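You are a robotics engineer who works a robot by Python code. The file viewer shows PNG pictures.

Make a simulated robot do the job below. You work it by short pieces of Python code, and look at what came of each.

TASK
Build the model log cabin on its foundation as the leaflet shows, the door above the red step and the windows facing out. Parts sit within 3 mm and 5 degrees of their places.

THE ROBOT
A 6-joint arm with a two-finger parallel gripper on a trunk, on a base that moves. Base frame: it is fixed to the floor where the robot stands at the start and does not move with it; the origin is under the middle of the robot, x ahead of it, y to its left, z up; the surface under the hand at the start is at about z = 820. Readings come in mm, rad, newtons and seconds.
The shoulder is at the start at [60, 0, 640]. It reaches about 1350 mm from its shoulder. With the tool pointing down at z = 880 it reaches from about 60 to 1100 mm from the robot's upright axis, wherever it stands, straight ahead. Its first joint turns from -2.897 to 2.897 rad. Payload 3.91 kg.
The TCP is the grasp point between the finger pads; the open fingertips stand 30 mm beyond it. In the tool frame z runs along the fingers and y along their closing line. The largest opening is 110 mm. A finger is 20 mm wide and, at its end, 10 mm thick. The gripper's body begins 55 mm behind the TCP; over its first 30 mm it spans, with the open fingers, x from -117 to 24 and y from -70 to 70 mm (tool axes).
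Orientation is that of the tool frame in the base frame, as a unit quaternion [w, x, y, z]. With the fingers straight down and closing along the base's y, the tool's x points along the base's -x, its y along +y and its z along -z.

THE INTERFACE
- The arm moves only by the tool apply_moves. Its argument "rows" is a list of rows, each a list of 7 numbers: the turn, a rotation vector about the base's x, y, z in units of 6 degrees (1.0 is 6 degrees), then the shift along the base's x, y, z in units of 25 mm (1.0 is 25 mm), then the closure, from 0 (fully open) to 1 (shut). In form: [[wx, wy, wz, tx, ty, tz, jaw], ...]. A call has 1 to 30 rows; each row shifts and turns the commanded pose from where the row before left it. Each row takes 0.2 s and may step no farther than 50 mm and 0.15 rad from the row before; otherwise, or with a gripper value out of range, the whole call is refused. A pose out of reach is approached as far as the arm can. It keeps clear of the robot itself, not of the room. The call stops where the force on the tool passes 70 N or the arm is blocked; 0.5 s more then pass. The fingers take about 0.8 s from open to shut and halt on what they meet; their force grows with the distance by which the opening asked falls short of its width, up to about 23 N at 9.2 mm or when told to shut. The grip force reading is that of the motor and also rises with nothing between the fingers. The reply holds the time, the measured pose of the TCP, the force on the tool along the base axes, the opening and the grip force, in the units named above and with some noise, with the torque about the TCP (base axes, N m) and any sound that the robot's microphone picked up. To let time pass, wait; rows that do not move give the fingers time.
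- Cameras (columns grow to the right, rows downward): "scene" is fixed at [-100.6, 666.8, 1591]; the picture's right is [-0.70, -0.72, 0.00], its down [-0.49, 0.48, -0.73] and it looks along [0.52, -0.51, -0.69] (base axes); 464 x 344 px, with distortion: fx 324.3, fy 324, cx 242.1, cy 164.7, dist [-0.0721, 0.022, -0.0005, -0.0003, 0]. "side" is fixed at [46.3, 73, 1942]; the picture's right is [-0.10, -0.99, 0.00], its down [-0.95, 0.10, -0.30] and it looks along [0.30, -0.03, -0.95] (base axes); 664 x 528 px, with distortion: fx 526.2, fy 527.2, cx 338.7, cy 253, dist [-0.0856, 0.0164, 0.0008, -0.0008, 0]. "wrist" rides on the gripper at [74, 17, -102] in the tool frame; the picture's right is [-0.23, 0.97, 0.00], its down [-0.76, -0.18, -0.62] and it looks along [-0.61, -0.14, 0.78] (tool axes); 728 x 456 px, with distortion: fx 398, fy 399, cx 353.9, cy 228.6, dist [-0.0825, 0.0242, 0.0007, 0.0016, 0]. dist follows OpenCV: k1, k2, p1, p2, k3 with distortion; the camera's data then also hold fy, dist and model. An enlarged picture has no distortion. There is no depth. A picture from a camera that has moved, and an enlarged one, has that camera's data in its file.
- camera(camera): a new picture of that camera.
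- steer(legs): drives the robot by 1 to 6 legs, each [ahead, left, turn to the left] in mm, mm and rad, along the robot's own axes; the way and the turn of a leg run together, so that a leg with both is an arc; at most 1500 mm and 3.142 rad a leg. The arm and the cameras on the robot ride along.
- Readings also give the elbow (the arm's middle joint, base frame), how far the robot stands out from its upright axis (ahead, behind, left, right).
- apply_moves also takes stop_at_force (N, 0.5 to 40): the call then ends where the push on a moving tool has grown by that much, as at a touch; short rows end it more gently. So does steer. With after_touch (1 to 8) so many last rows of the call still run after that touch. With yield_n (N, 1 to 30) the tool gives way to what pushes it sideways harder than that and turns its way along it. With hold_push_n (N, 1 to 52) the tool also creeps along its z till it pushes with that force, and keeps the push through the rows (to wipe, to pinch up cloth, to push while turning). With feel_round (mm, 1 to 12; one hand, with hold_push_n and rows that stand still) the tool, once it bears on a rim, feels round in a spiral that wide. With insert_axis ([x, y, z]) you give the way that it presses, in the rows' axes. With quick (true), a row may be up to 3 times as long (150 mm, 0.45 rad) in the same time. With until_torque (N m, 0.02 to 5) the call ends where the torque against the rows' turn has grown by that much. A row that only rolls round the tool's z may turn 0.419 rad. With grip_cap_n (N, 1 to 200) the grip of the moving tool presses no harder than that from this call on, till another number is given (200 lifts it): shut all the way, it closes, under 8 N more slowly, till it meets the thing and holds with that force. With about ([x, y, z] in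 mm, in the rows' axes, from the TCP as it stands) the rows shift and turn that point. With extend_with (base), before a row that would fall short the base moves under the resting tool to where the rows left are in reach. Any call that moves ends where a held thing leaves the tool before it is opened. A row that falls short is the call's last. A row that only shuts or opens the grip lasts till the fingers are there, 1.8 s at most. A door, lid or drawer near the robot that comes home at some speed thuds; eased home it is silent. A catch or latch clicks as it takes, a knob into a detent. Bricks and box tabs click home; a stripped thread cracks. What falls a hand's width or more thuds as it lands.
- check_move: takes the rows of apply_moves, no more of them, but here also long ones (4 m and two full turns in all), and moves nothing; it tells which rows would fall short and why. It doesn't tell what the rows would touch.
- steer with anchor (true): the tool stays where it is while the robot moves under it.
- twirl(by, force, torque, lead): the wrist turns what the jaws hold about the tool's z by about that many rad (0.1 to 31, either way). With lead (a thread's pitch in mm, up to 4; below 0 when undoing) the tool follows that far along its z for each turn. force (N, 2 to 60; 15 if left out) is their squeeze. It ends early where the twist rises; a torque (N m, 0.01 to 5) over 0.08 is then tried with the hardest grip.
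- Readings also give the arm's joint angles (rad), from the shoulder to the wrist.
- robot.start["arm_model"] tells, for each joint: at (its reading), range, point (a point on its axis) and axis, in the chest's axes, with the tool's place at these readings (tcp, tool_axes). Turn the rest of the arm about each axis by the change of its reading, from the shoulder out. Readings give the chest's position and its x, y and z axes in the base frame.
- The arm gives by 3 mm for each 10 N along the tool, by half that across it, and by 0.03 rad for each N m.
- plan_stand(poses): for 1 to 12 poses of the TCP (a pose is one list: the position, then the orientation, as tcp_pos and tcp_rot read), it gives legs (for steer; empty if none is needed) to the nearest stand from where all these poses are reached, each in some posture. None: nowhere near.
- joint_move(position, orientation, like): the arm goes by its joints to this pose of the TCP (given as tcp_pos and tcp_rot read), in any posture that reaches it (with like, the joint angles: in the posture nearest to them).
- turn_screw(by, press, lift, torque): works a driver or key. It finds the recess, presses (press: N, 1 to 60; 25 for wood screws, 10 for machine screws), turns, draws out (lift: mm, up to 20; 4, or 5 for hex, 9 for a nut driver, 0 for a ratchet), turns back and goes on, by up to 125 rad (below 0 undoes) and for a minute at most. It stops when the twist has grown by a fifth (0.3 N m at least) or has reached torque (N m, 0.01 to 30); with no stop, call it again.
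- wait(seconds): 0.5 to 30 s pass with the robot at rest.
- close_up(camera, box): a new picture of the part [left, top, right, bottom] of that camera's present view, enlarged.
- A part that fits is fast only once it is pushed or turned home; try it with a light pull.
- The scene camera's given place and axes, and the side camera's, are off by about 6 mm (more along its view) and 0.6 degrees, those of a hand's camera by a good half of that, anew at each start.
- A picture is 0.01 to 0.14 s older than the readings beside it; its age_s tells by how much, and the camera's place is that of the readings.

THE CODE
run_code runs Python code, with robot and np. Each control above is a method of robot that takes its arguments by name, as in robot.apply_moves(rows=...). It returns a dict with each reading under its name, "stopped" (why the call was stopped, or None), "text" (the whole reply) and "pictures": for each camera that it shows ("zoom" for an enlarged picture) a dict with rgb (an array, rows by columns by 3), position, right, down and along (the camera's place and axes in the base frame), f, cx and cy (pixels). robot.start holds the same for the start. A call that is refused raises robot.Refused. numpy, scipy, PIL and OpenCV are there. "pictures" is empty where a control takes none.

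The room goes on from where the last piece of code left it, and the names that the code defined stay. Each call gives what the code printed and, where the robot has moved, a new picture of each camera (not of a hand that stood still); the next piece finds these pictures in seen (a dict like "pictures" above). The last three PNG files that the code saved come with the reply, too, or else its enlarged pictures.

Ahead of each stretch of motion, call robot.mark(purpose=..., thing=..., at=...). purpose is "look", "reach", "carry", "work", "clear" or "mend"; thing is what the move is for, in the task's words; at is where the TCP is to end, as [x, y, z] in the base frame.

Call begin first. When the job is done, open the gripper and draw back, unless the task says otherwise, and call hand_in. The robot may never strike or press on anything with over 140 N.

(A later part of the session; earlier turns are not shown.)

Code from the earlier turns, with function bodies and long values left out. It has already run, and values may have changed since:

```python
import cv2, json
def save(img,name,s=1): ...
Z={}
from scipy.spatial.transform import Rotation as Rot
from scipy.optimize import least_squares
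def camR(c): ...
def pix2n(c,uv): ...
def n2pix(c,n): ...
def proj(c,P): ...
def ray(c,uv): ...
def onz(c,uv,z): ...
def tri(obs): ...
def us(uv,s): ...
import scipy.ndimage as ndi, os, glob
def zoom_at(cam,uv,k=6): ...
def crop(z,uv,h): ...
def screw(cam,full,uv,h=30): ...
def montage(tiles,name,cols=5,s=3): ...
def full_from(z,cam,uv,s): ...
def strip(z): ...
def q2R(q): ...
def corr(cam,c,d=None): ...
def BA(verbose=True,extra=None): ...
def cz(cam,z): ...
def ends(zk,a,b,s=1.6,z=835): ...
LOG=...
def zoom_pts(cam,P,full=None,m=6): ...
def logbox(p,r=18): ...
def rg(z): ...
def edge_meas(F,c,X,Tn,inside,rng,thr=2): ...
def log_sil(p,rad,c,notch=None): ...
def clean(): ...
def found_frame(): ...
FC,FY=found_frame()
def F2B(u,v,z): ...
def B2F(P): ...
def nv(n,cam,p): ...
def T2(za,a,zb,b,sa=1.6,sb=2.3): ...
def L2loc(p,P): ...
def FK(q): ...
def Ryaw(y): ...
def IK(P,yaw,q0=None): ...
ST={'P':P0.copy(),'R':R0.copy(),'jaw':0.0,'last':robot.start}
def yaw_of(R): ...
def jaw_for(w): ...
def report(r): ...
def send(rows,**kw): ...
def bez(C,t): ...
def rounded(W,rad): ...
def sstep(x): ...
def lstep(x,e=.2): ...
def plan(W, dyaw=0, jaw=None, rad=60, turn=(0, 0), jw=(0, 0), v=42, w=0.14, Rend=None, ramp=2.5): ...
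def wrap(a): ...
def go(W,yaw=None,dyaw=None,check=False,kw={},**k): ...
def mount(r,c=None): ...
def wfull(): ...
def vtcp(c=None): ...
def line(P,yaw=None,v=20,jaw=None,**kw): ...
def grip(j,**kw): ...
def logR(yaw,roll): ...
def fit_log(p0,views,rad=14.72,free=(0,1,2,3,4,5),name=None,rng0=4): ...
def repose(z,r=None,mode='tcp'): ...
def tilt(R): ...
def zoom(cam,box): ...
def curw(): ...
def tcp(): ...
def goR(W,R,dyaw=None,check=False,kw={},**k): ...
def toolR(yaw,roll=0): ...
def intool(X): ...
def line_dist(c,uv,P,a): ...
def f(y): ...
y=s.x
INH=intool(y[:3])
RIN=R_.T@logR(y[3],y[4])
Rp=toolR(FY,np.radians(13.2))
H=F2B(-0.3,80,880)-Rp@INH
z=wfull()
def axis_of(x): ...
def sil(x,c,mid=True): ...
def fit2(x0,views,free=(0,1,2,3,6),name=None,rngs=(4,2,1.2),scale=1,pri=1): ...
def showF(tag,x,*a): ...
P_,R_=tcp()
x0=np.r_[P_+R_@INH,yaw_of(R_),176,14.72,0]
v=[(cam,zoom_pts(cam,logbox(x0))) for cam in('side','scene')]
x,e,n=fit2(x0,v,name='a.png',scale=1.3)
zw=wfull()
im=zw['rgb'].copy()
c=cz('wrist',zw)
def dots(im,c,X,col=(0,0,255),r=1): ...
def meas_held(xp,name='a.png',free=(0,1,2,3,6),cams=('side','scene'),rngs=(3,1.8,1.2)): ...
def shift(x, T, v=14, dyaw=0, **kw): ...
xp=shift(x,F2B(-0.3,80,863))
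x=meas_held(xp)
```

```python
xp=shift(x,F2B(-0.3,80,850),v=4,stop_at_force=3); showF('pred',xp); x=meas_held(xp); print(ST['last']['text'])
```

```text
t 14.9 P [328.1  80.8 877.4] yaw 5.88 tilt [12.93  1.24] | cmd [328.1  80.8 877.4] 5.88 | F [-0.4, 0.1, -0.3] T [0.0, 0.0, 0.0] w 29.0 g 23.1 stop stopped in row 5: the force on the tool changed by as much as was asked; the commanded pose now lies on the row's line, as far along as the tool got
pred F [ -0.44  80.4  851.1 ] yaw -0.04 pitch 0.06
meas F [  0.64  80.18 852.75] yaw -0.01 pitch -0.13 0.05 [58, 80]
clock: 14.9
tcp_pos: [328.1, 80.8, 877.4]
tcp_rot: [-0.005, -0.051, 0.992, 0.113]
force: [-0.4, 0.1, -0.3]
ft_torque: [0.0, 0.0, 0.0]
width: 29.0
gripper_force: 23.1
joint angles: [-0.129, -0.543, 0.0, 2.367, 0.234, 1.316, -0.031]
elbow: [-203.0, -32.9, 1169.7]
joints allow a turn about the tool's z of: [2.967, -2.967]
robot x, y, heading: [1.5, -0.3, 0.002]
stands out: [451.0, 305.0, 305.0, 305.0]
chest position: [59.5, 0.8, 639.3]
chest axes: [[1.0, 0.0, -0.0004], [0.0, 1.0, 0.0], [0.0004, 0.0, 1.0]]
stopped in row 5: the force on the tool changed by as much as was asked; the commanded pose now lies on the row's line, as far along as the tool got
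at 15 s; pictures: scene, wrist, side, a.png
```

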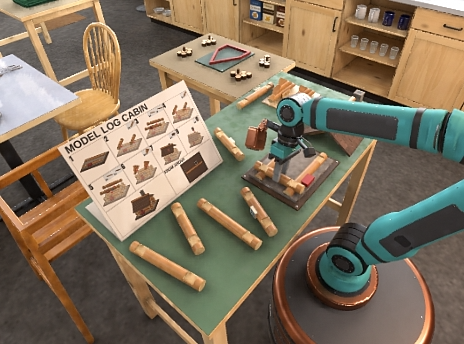

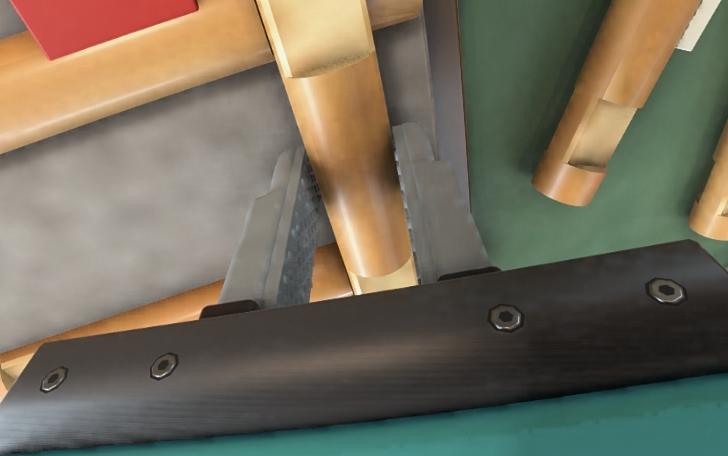

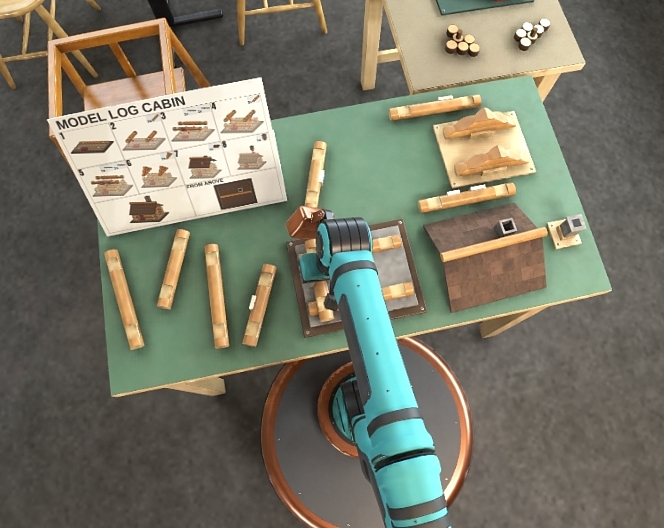

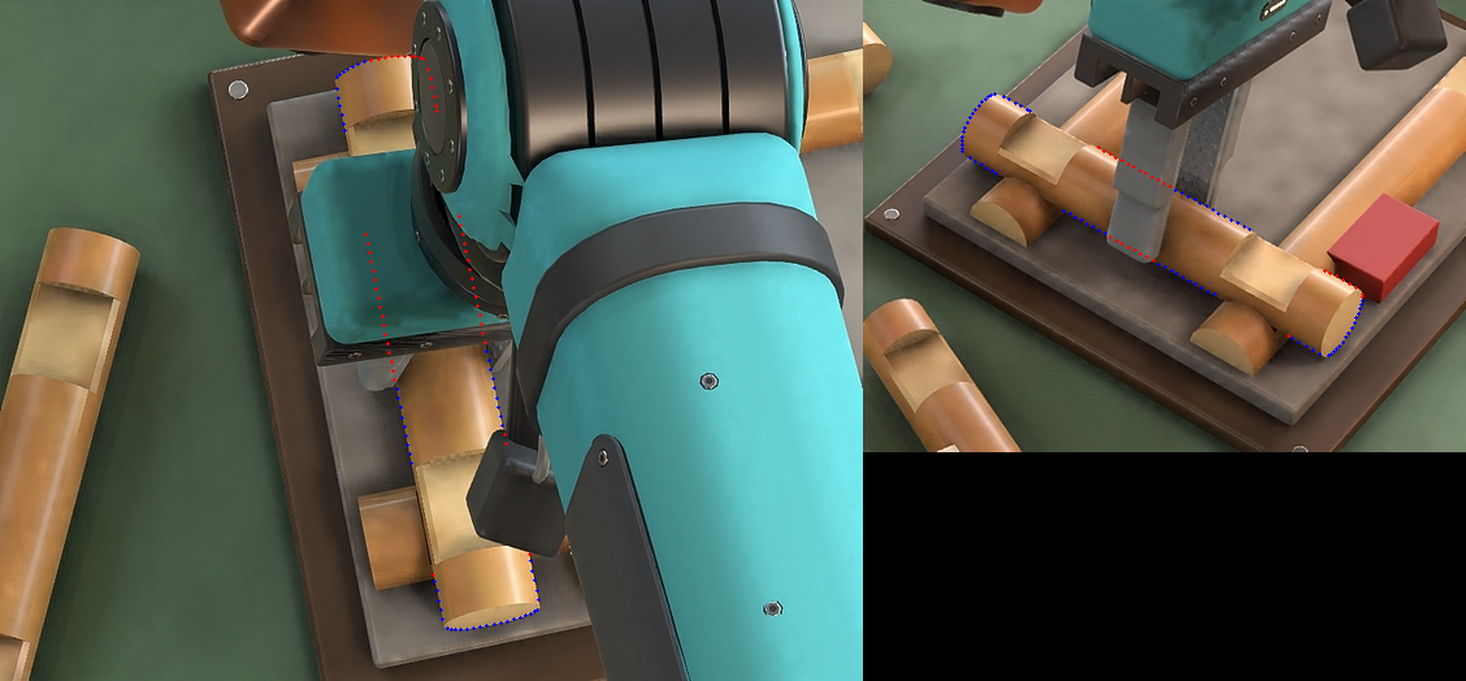

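```python
def release(w=46,thing=''):
    robot.mark(purpose='clear',thing=thing,at=(ST['P']-ST['R'][:,2]*45).tolist())
    return grip(jaw_for(w))
def lx(k): p=LOG[k]; return np.r_[p[:4],176 if k[0] in 'SW' else 226,14.72,0]
def refresh(k,name=None):
    x0=lx(k); v=[(cam,zoom_pts(cam,logbox(x0))) for cam in('side','scene')]
    x,e,n=fit2(x0,v,free=(0,1,2,3),name=name); print(k,'now',x[:3],round(np.degrees(x[3]),2),'change',x[:3]-x0[:3],e,n); return x
def wcheck(x0,name='a.png',rngs=(4,2,1.2)):
    z=wfull(); x,e,n=fit2(x0,[('wrist',z)],free=(0,1,2,3),name=name,rngs=rngs); loc=intool(x[:3]); P,R=tcp()
    dy=wrap(2*(x[3]-yaw_of(R)))/2; print('in tool',loc,'dyaw %.2f'%np.degrees(dy),'vs fixed',x[:3]-x0[:3],e,n); return x,loc,dy,n[0]
x2=refresh('S2')
release(46,'first plain short log')
robot.mark(purpose='reach',thing='second plain short log',at=[x2[0],x2[1],854])
up=ST['P']-ST['R'][:,2]*62
goR([up,np.r_[x2[:2],up[2]],np.r_[x2[:2],893]],toolR(x2[3]),jaw=jaw_for(50),jw=(40,0),rad=[(32,70),(90,35)],turn=(35,15))
xw,loc,dy,n=wcheck(x2)
xs=meas_held(np.r_[F2B(0,80,852),FY,176,14.72,0],name='b.png'); PLACED={'S1':xs}
```

```text
S2 now [394.25 403.64 833.53] -15.17 change [0.05 0.07 0.2 ] 0.06 [110, 110]
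t 15.5 P [328.5  80.8 877.7] yaw 5.88 tilt [12.93  1.24] | cmd [328.1  80.8 877.4] 5.88 | F [0.0, -0.7, 0.2] T [0.01, 0.01, 0.0] w 45.9 g 0.0 stop None
t 18.6 P [396.  400.5 894.9] yaw -15.17 tilt [ 0.23 -0.03] | cmd [394.25 403.64 893.  ] -15.17 | F [-0.1, -0.6, -0.1] T [0.0, 0.04, 0.01] w 50.4 g 0.0 stop None
in tool [ 3.26  1.76 59.76] dyaw -0.01 vs fixed [-0.9  -0.35  1.62] 0.02 [81]
meas F [  0.66  80.14 852.64] yaw 0.04 pitch -0.19 0.04 [91, 96]
at 19 s; pictures: scene, wrist, side, a.png, b.png
```

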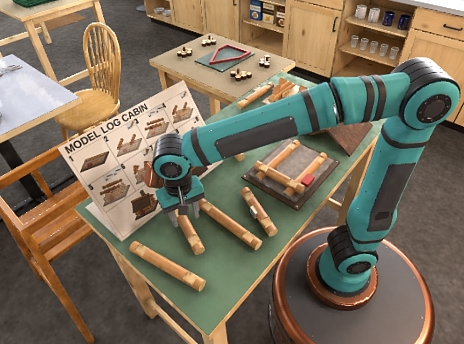

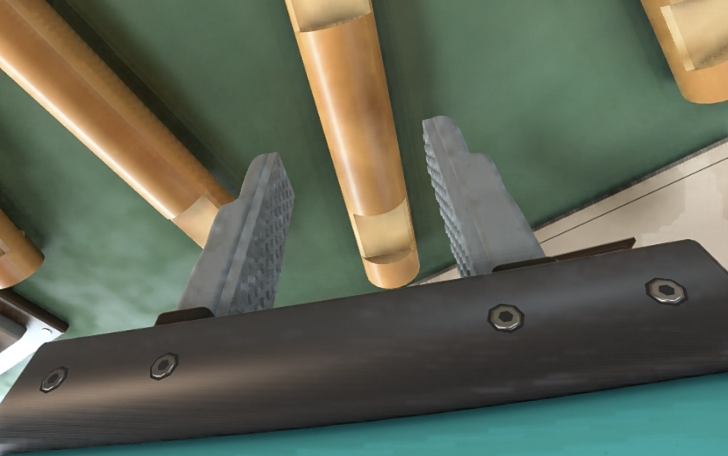

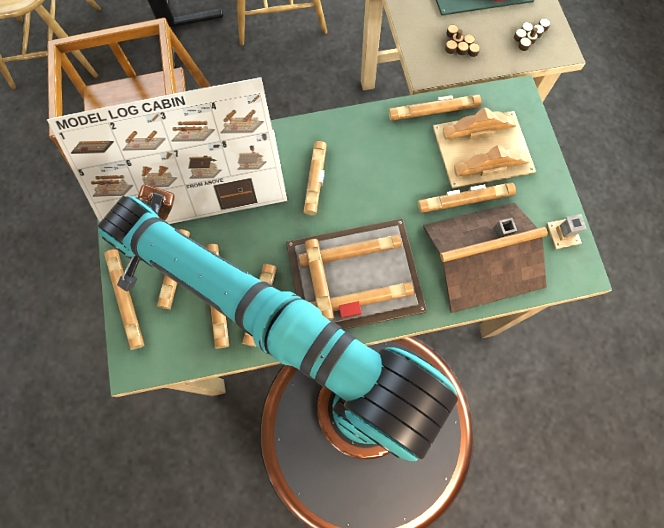

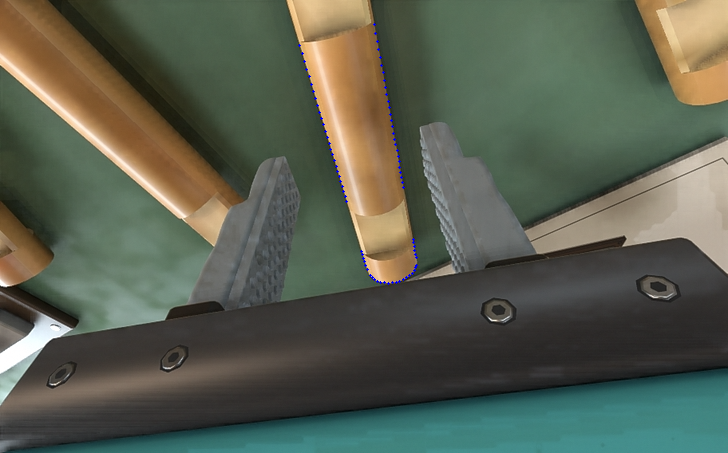

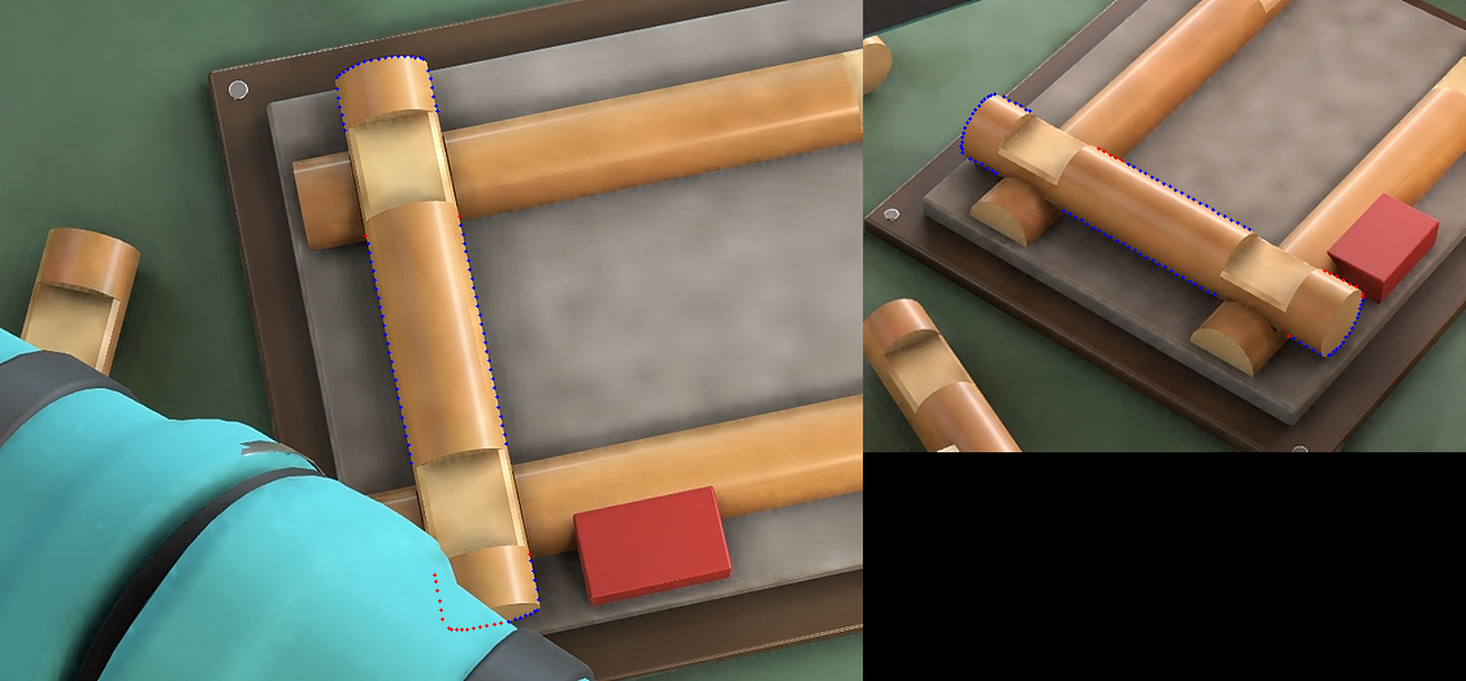

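```python
def descend(xw,loc,dy,want=(0,0,20.5),v=18):
    d=ST['R']@(loc-np.array(want))
    goR([ST['P']+d],Rot.from_rotvec([0,0,dy]).as_matrix()@ST['R'],v=v,ramp=1.5)
    P,R=tcp(); x0=xw.copy()
    x,loc,dy,n=wcheck(x0,name='a.png',rngs=(3,2,1.2))
    return x,loc,(n>22 and abs(loc[1]-want[1])<3 and loc[2]<want[2]+4)
def inhand(x):
    P,R=tcp(); return R.T@(x[:3]-P)
xw,loc,ok=descend(xw,loc,dy)
if ok:
    r=grip(1.0)
    if 26<r['width']<32:
        INH=np.array([loc[0],0,loc[2]]); Rp=toolR(FY); T=F2B(0,-80,852.5)
        H=T+[0,0,22]-Rp@INH
        robot.mark(purpose='carry',thing='second plain short log',at=(T-Rp@INH).tolist())
        goR([np.r_[ST['P'][:2],935],np.r_[H[:2],935],H],Rp,rad=[(58,90),(80,28)],turn=(30,10))
        P_,R_=tcp(); x=meas_held(np.r_[P_+R_@INH,FY,176,14.72,0],name='b.png',rngs=(4,2,1.2))
```

```text
t 20.0 P [392.5 406.4 854.6] yaw -15.17 tilt [ 0.34 -0.05] | cmd [391.56 406.2  853.74] -15.18 | F [-0.6, -0.3, 0.2] T [-0.01, -0.05, -0.02] w 50.4 g 0.2 stop None
in tool [-1.64 -1.55 20.56] dyaw -0.10 vs fixed [ 0.34  1.3  -1.12] 0.01 [52]
t 20.5 P [392.8 406.5 854.4] yaw -15.17 tilt [ 0.23 -0.03] | cmd [391.56 406.2  853.74] -15.18 | F [-0.3, 0.0, 1.0] T [-0.01, -0.05, -0.01] w 28.4 g 22.9 stop None
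t 24.3 P [345.8 -72.  895.5] yaw 5.39 tilt [0.22 0.13] | cmd [344.88 -72.89 895.06] 5.81 | F [0.5, 0.4, -0.6] T [0.02, 0.01, 0.02] w 28.4 g 22.9 stop None
meas F [  1.29 -79.7  877.26] yaw -0.68 pitch -0.44 0.04 [8, 81]
at 24 s; pictures: scene, wrist, side, a.png, b.png
```

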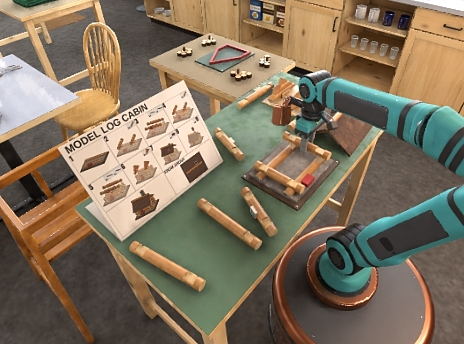

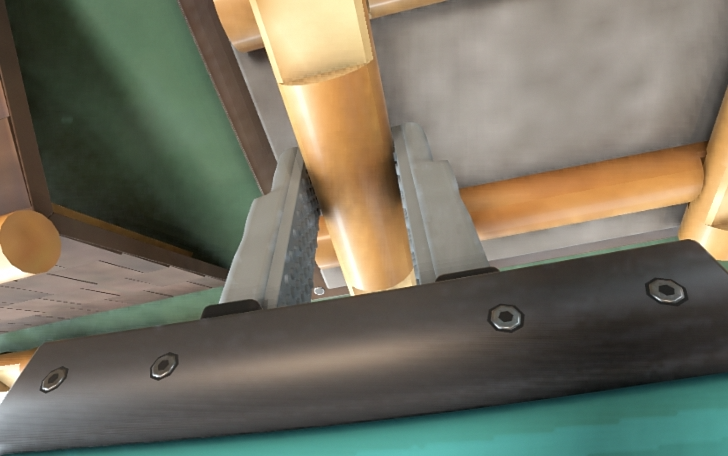

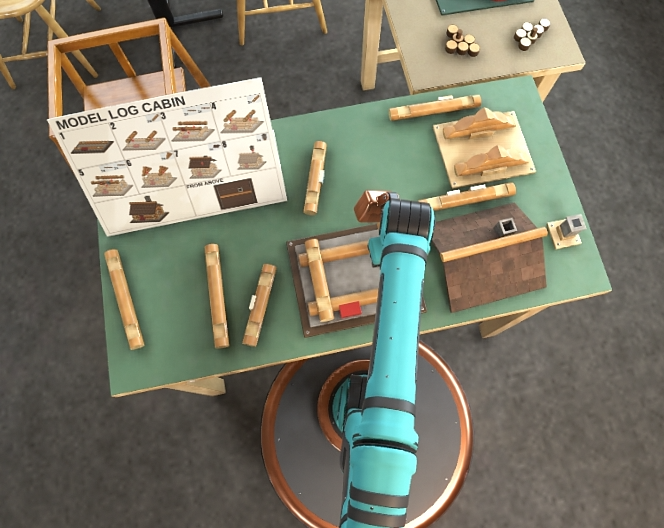

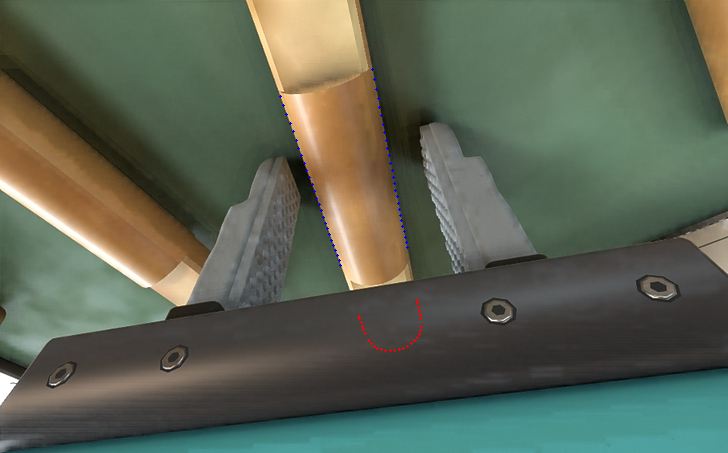

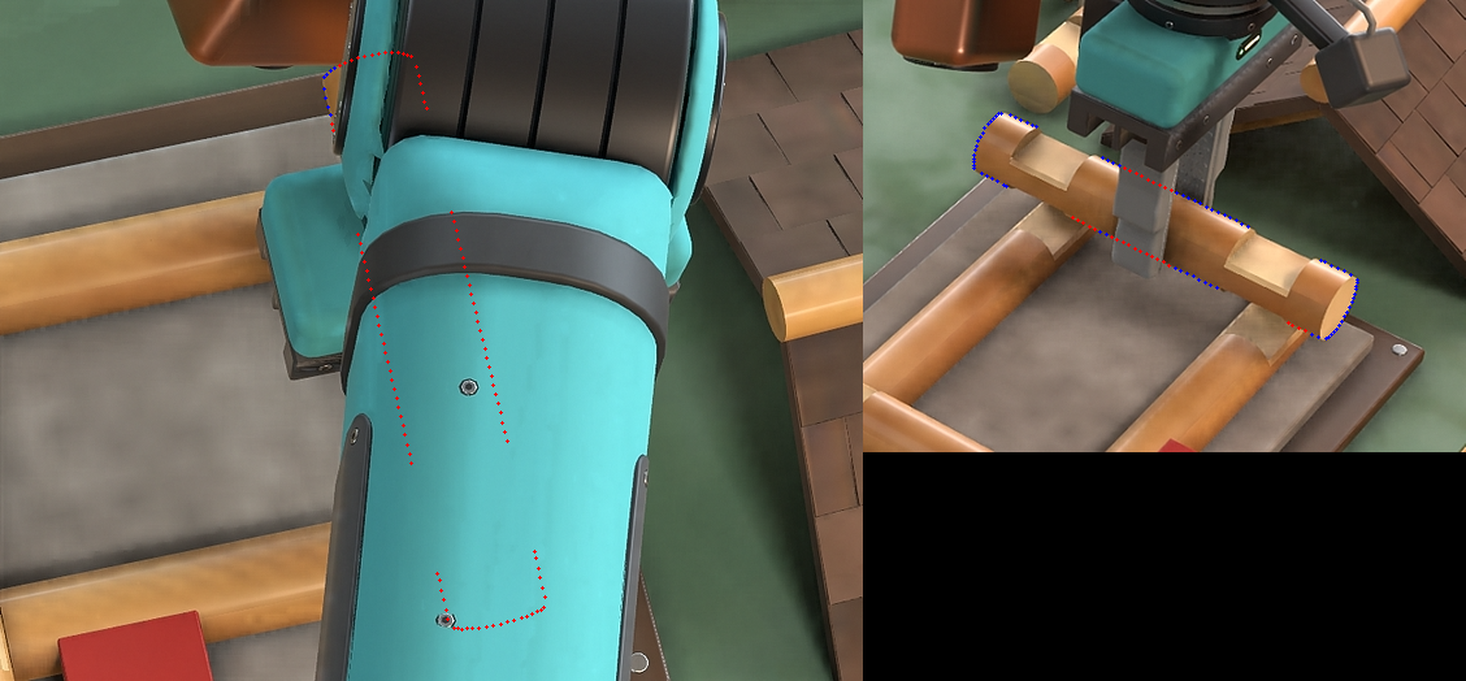

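```python
def meas_obj(F,c,x,rmm,zmin=0,vomax=22):
    X,Tn=sil(x,c); a=axis_of(x); ins=x[:3]+np.clip((X-x[:3])@a,-x[4]/2+20,x[4]/2-20)[:,None]*a
    dep=(X-c['position'])@c['along']; good=dep>40
    if good.sum()==0: return None
    X=np.where(good[:,None],X,X[good][0]); dep=np.where(good,dep,dep[good][0]); ins=np.where(((ins-c['position'])@c['along']>30)[:,None],ins,X+[0,0,-1])
    scs=c['f']/dep; u=proj(c,X); inim=(u[:,0]>0)&(u[:,1]>0)&(u[:,0]<F.shape[1])&(u[:,1]<F.shape[0])&good
    if inim.sum()==0: return None
    sc=np.median(scs[inim]); m,nn,ok=edge_meas(F,c,X,Tn,ins,max(3,rmm*sc),thr=3)
    k=max(2.5,.7*sc); vi=ndi.map_coordinates(F,(m-nn*k).T[::-1],order=1); vo=ndi.map_coordinates(F,(m+nn*k).T[::-1],order=1)
    ok&=(vi>8)&(vo<vomax)&(vi-vo>12)&inim&(X[:,2]>zmin)
    return m,nn,ok,scs
def objres(c,x,M):
    m,nn,ok,scs=M; X=sil(x,c)[0][ok]
    return np.sum((proj(c,X)-m[ok])*nn[ok],1)/scs[ok] if ok.any() else np.zeros(0)
def movecam(c,d,piv):
    R=Rot.from_rotvec(d[3:]).as_matrix(); c=dict(c); c['position']=piv+R@(c['position']-piv)+d[:3]
    for k in('right','down','along'): c[k]=R@c[k]
    return c
STATIC={}
def joint(x0,views,zw,statics=None,name='a.png',rngs=(4,2,1.2),free=(0,1,2,3,6),scale=1.0,pts=()):
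    x=np.array(x0,float); xi=x.copy(); free=list(free); nf=len(free); d=np.zeros(6); piv=np.array(ST['last']['tcp_pos'])
    statics=STATIC if statics is None else statics
    Fs=[rg(z) for cam,z in views]; cs=[cz(cam,z) for cam,z in views]; Fw=rg(zw); cw0=cz('wrist',zw)
    for rmm in rngs:
        cw=movecam(cw0,d,piv)
        M=[meas_obj(F,c,x,rmm) for F,c in zip(Fs,cs)]; Mw=meas_obj(Fw,cw,x,rmm)
        Ms={k:meas_obj(Fw,cw,s[0],rmm,s[1]) for k,s in statics.items()}; Ms={k:v for k,v in Ms.items() if v is not None}
        def res(y):
            xx=x.copy(); xx[free]=y[:nf]; c2=movecam(cw0,y[nf:],piv)
            r=[objres(c,xx,m) for c,m in zip(cs,M) if m is not None]
            if Mw is not None: r.append(objres(c2,xx,Mw))
            r+=[objres(c2,statics[k][0],m) for k,m in Ms.items()]
            for X,zz,uv in pts:
                c3=movecam(cz('wrist',zz),y[nf:],piv); r.append((proj(c3,X)[0]-uv)/c3['f']*((X-c3['position'])@c3['along'])*2)
            r.append((xx-xi)*np.array([.04,.04,.04,6,.03,.03,12])); r.append(y[nf:]*np.array([.15,.15,.15,70,70,70])); return np.concatenate(r)
        s=least_squares(res,np.r_[x[free],d],loss='cauchy',f_scale=.25,x_scale=np.r_[np.array([1,1,1,.01,1,1,.01])[free],1,1,1,.01,.01,.01]); x[free]=s.x[:nf]; d=s.x[nf:]
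    cw=movecam(cw0,d,piv); ims=[]
    def draw(im,c,x,m):
        if m is None: return
        for q,o in zip(proj(c,sil(x,c)[0]),m[2]):
            if np.all(np.abs(q)<4000): cv2.circle(im,(int(round(q[0])),int(round(q[1]))),1,(0,0,255) if o else (255,0,0),-1)
    im=zw['rgb'].copy(); draw(im,cw,x,Mw)
    for k,m in Ms.items(): draw(im,cw,statics[k][0],m)
    ims.append(im)
    for (cam,z),c,m in zip(views,cs,M): im=z['rgb'].copy(); draw(im,c,x,m); ims.append(im)
    if name:
        h=max(i.shape[0] for i in ims); save(np.hstack([np.pad(i,((0,h-i.shape[0]),(0,0),(0,0))) for i in ims]),name,scale)
    showF('joint',x,'res %.2f'%np.median(np.abs(s.fun)),[int(m[2].sum()) if m else 0 for m in M+[Mw]],{k:int(m[2].sum()) for k,m in Ms.items()},'camd',d[:3],np.degrees(d[3:]))
    return x
for k,u in (('sill_f',-55.15),('sill_b',54.55)):
    x0=np.r_[F2B(u,0,837.9),FY+np.pi/2,226,14.72,0]; vv=[('side',Z['found']),('scene',Z['s_found'])]
    for rmm in (2,1.2):
        Mm=[(cz(cam,z),meas_obj(rg(z),cz(cam,z),x0,rmm,838.5)) for cam,z in vv]
        def res(y):
            xx=x0.copy(); xx[[0,1,2,4]]=y; return np.concatenate([objres(c,xx,m) for c,m in Mm])
        s=least_squares(res,x0[[0,1,2,4]],loss='cauchy',f_scale=.2); x0[[0,1,2,4]]=s.x
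    showF(k,x0,x0[4],np.median(np.abs(s.fun)),len(s.fun)); STATIC[k]=(x0,838.5)
STATIC['S1']=(PLACED['S1'],0)
def held(xp,rngs=(3,1.8,1.2),name='a.png',**k):
    v=[(cam,zoom_pts(cam,logbox(xp))) for cam in('side','scene')]
    return joint(xp,v,wfull(),rngs=rngs,name=name,**k)
x=held(x)
```

```text
sill_f F [-54.98   0.33 837.91] yaw 90.00 pitch 0.00 225.8040319121203 0.03387242379971425 126
sill_b F [ 55.08   0.24 837.54] yaw 90.00 pitch 0.00 225.86144913618568 0.04162373761747961 125
joint F [  1.22 -80.13 876.86] yaw -0.43 pitch -0.26 res 0.07 [8, 81, 39] {'sill_f': 21, 'sill_b': 30, 'S1': 22} camd [-0.21 -0.84  1.76] [-0.21  0.02  0.05]
at 24 s; pictures: a.png
```

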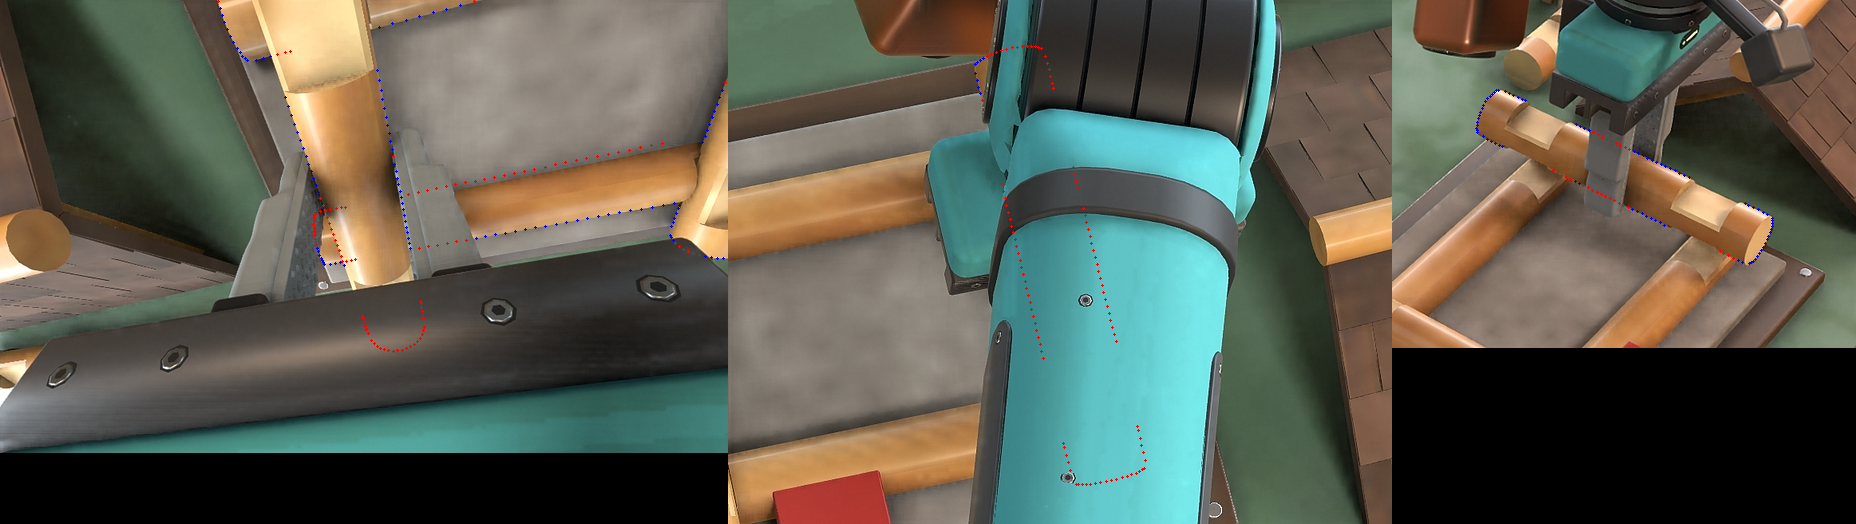

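```python
def seat(x,T,yawT,zmouth=10,tol=1.6,force=3):
    xp=shift(x,T+[0,0,zmouth],dyaw=wrap(2*(yawT-x[3]))/2); x=held(xp)
    e=np.linalg.norm((x[:3]-T)[:2])
    if e>tol+1.5 or abs(x[2]-T[2]-zmouth)>4: print('OFF',e); return x,False
    xp=shift(x,T-[0,0,2.5],v=4,dyaw=wrap(2*(yawT-x[3]))/2*.7,stop_at_force=force); x=held(xp)
    return x,abs(x[2]-T[2])<1.2
x,ok=seat(x,F2B(0.05,-79.85,852.6),FY); print(ok)
```

```text
t 25.2 P [343.9 -73.5 881.4] yaw 6.07 tilt [0.33 0.25] | cmd [343.69 -72.73 880.8 ] 6.23 | F [-0.7, 0.4, -1.1] T [-0.01, -0.04, 0.04] w 28.4 g 23.2 stop None
joint F [ -0.11 -80.7  862.43] yaw 0.09 pitch -0.25 res 0.07 [8, 87, 40] {'sill_f': 25, 'sill_b': 31, 'S1': 3} camd [ 0.54 -0.09  1.46] [-0.21  0.08 -0.13]
t 26.8 P [344.8 -73.1 872.3] yaw 6.07 tilt [0.33 0.25] | cmd [344.8 -73.1 872.3] 6.07 | F [1.0, 0.5, -0.8] T [0.03, 0.0, 0.04] w 28.4 g 23.3 stop stopped in row 5: the force on the tool changed by as much as was asked; the commanded pose now lies on the row's line, as far along as the tool got
joint F [  0.13 -79.09 854.06] yaw -0.57 pitch -0.79 res 0.09 [7, 79, 45] {'sill_f': 28, 'sill_b': 12, 'S1': 4} camd [-0.88  2.32  4.22] [-1.87 -0.08 -0.31]
False
at 27 s; pictures: scene, wrist, side, a.png
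```

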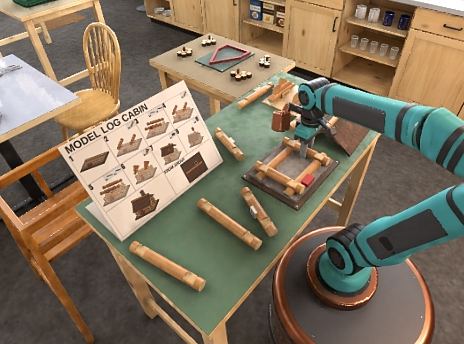

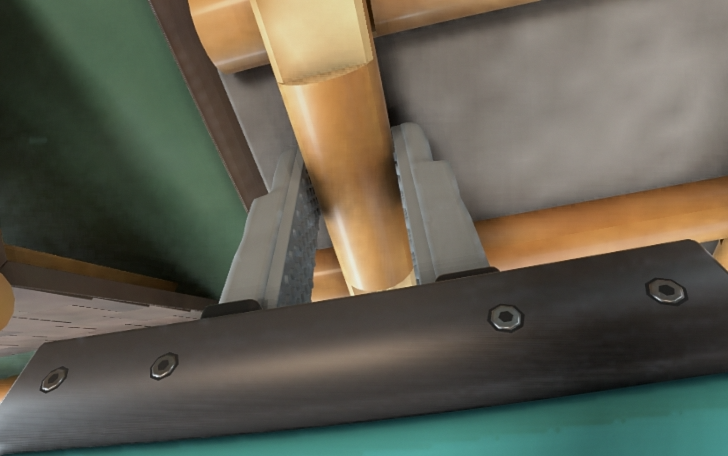

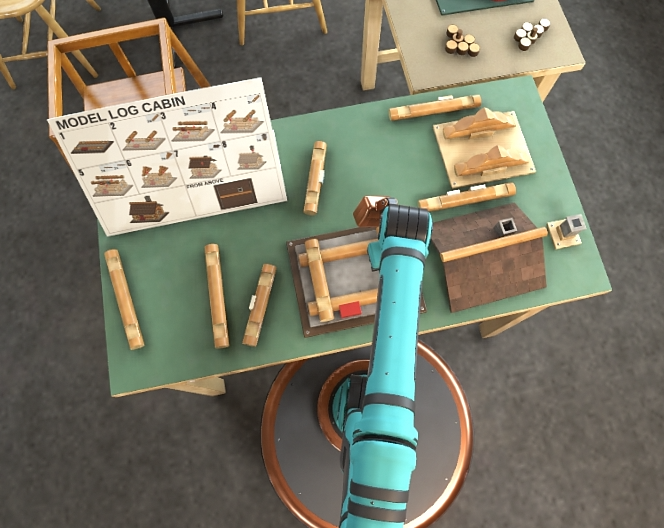

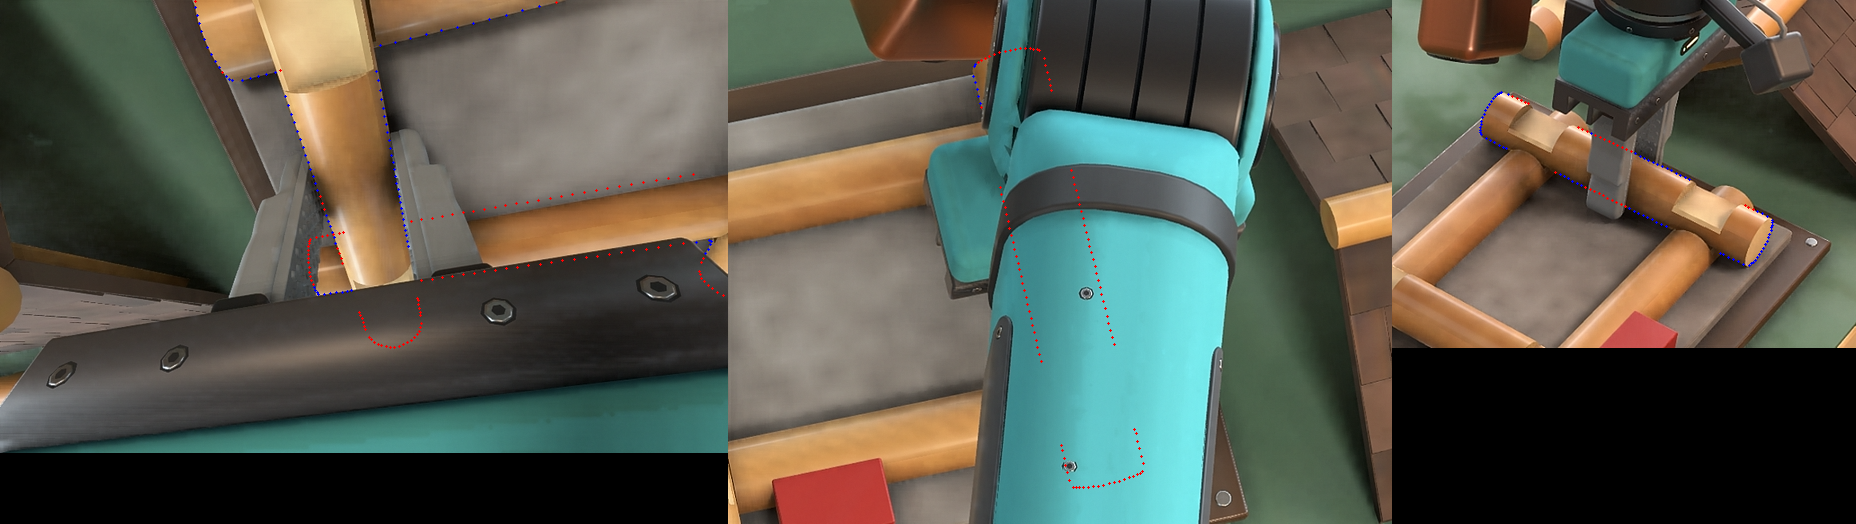

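```python
def rg(z):
    f=z['rgb'].astype(np.float32); F=cv2.GaussianBlur(f[...,0]-f[...,1],(0,0),.7)
    if z['rgb'].shape[1]==728:
        if 'BODYN' not in globals():
            globals()['BODYN']=pix2n(WREF,[(-60,470),(0,398),(46,335),(686,234),(728,271),(800,330),(800,520),(-60,520)])
        m=np.zeros(F.shape,np.uint8); cv2.fillPoly(m,[n2pix(z,BODYN).astype(np.int32)],1); F[m>0]=np.nan
    return F
WREF=wfull()
x=meas_held(np.r_[F2B(0.05,-80,853),FY,176,14.72,0])
xl=refresh('L1')
if abs(x[2]-852.6)<1.5:
    release(46,'second plain short log')
    robot.mark(purpose='reach',thing='first plain long log',at=[xl[0],xl[1],854])
    up=ST['P']+[0,0,58]
    goR([up,np.r_[xl[:2],up[2]],np.r_[xl[:2],893]],toolR(xl[3]),jaw=jaw_for(50),jw=(40,0),rad=[(30,70),(90,35)],turn=(35,15))
    xw,loc,dy,n=wcheck(xl)
    PLACED['S2']=meas_held(np.r_[F2B(0,-80,852.6),FY,176,14.72,0],name='b.png'); STATIC['S2']=(PLACED['S2'],0)
```

```text
meas F [  0.31 -79.81 853.3 ] yaw -0.10 pitch -0.35 0.06 [7, 78]
L1 now [324.75 310.93 833.62] 3.78 change [ 0.01  0.01 -0.03] 0.04 [110, 110]
t 27.5 P [344.7 -72.4 872.8] yaw 6.07 tilt [0.21 0.36] | cmd [344.8 -73.1 872.3] 6.07 | F [-0.2, 0.4, 0.6] T [0.01, 0.0, -0.03] w 46.5 g 0.0 stop None
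t 30.9 P [323.3 311.7 894.1] yaw 3.78 tilt [-0.45 -0.24] | cmd [324.75 310.93 893.  ] 3.78 | F [0.2, 0.5, 1.1] T [0.0, 0.0, -0.02] w 50.2 g 0.0 stop None
in tool [-1.17 -0.29 59.15] dyaw -0.10 vs fixed [-0.01  0.1   1.33] 0.01 [47]
meas F [  0.46 -80.49 852.96] yaw -0.08 pitch -0.04 0.07 [103, 45]
at 31 s; pictures: scene, wrist, side, a.png, b.png
```

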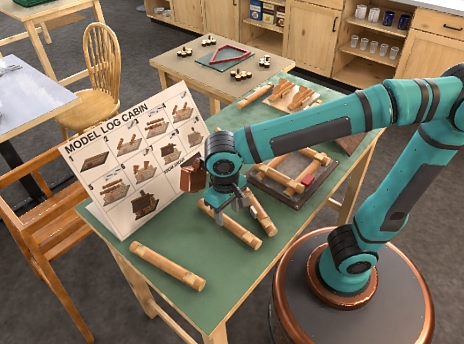

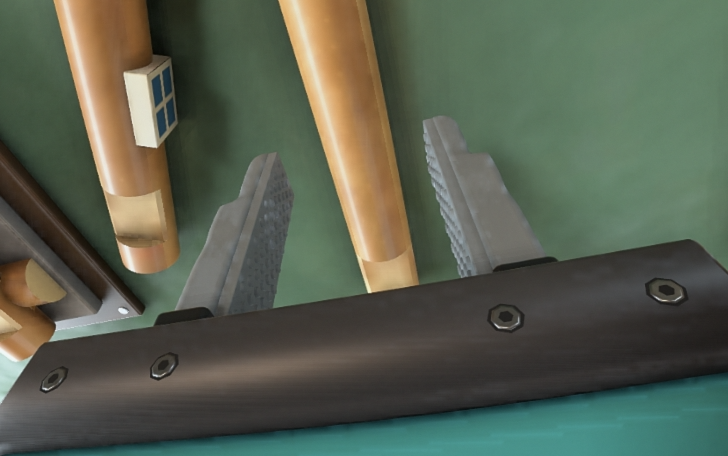

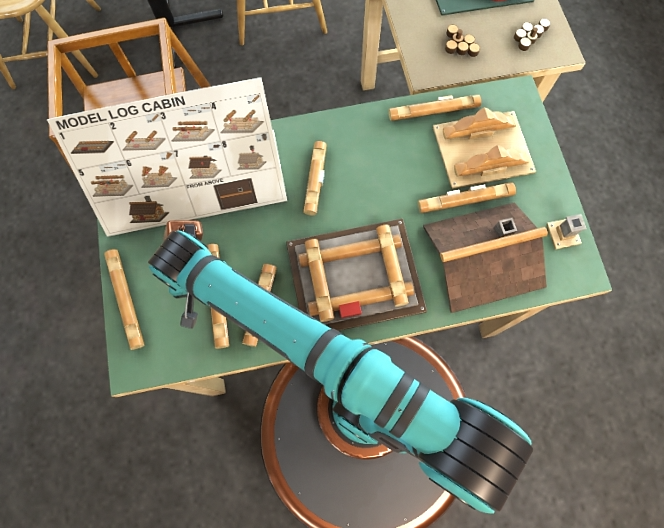

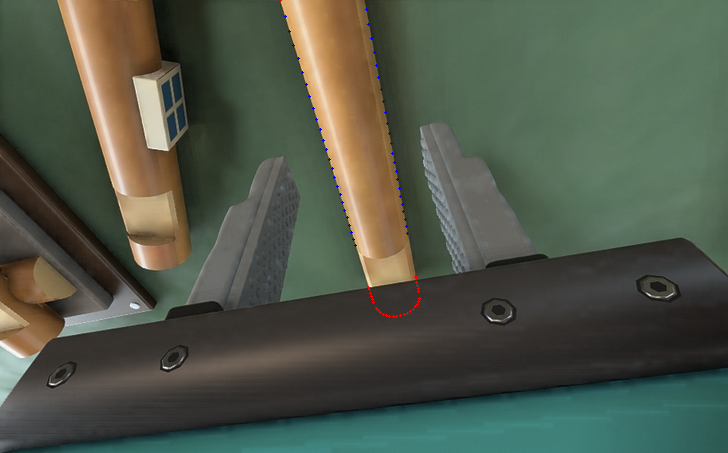

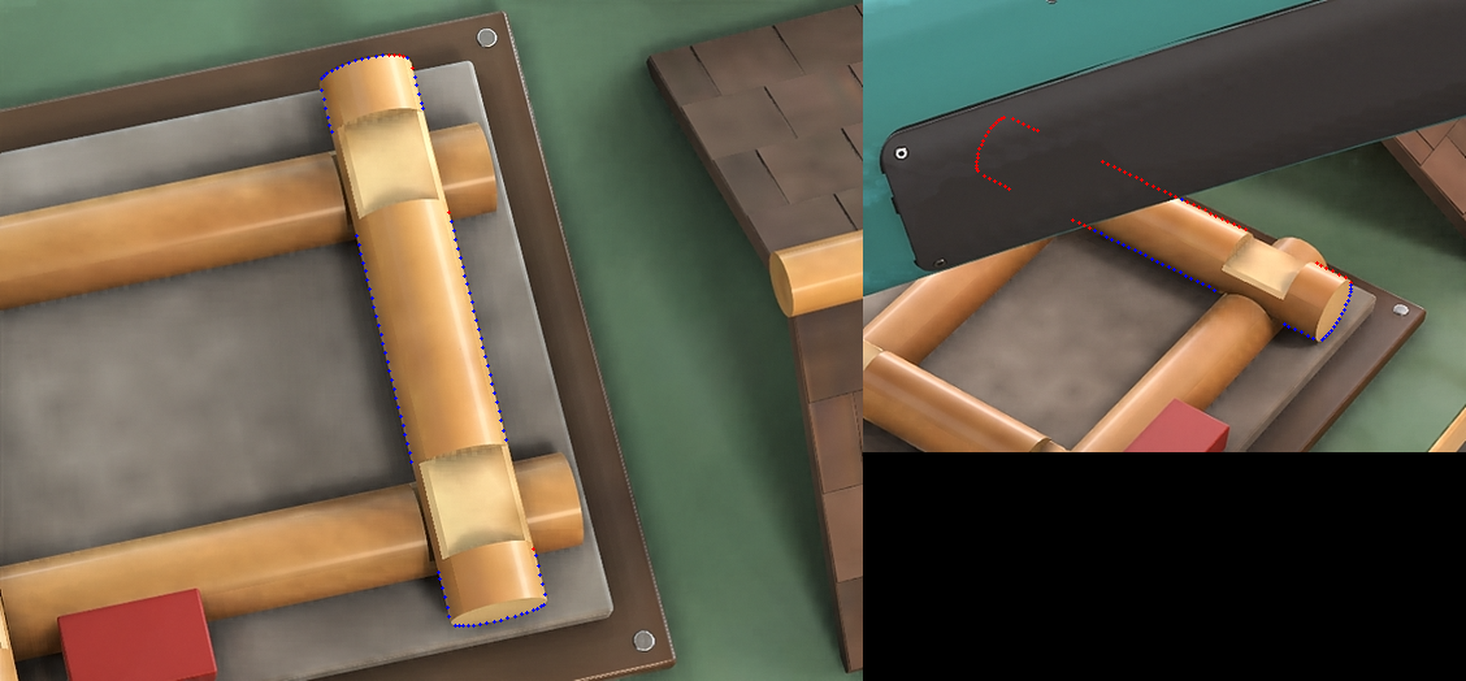

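```python
_send=send
def send(rows,**kw):
    Rc=ST['R'].copy()
    for r in rows: Rc=Rot.from_rotvec(np.radians(6)*np.array(r[:3],float)).as_matrix()@Rc
    out=_send(rows,**kw)
    if out['stopped'] and np.linalg.norm(Rot.from_matrix(Rc@ST['R'].T).as_rotvec())<.015: ST['R']=Rc
    return out
def pick_carry(xw,loc,dy,T,yawT,thing,L,want=(0,0,20.5),zc=940,dyaw=None,via=(),wr=(26,32),hov=22,turn=(35,10),rad=None):
    global INH
    xw,loc,ok=descend(xw,loc,dy,want)
    if not ok: print('not between the fingers'); return None
    r=grip(1.0)
    if not wr[0]<r['width']<wr[1]: print('odd width'); return None
    INH=np.array([loc[0],want[1],loc[2]]); Rp=toolR(yawT); H=T+[0,0,hov]-Rp@INH
    robot.mark(purpose='carry',thing=thing,at=(T-Rp@INH).tolist())
    W=[np.r_[ST['P'][:2],zc]]+[np.array(v,float) for v in via]+[np.r_[H[:2],zc],H]
    r=goR(W,Rp,dyaw=dyaw,rad=rad or ([(zc-ST['P'][2]-25,90)]+[120]*len(via)+[(80,zc-H[2]-8)]),turn=turn)
    if r['stopped']: return None
    P_,R_=tcp(); return held(np.r_[P_+R_@INH,yawT,L,14.72,0],rngs=(4,2,1.2),name='b.png')
T=F2B(55.55,-0.17,867.6)
x=pick_carry(xw,loc,dy,T,FY+np.pi/2,'first plain long log',226,zc=945)
```

```text
t 32.0 P [326.2 311.3 852.9] yaw 3.78 tilt [-0.45 -0.24] | cmd [325.94 310.72 854.35] 3.68 | F [0.2, -0.6, -0.2] T [0.0, -0.01, 0.02] w 50.2 g 0.0 stop None
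in tool [ 1.55  0.31 19.94] dyaw -0.11 vs fixed [-0.02  0.32 -2.  ] 0.03 [43]
t 32.5 P [326.  311.2 852.8] yaw 3.78 tilt [-0.45 -0.13] | cmd [325.94 310.72 854.35] 3.68 | F [-0.1, 0.0, 0.0] T [0.0, -0.06, 0.03] w 28.6 g 23.2 stop None
t 36.2 P [393.7  15.2 909.4] yaw 95.75 tilt [-0.16 -0.01] | cmd [393.54  13.85 909.54] 95.81 | F [0.0, 1.3, -0.8] T [-0.02, 0.02, -0.01] w 28.4 g 22.7 stop None
joint F [ 57.57   0.08 888.31] yaw 89.56 pitch -0.83 res 0.07 [13, 29, 30] {'sill_f': 6, 'sill_b': 0, 'S1': 49} camd [ 1.37 -1.27  0.12] [-0.08  0.23  0.11]
at 36 s; pictures: scene, wrist, side, a.png, b.png
```

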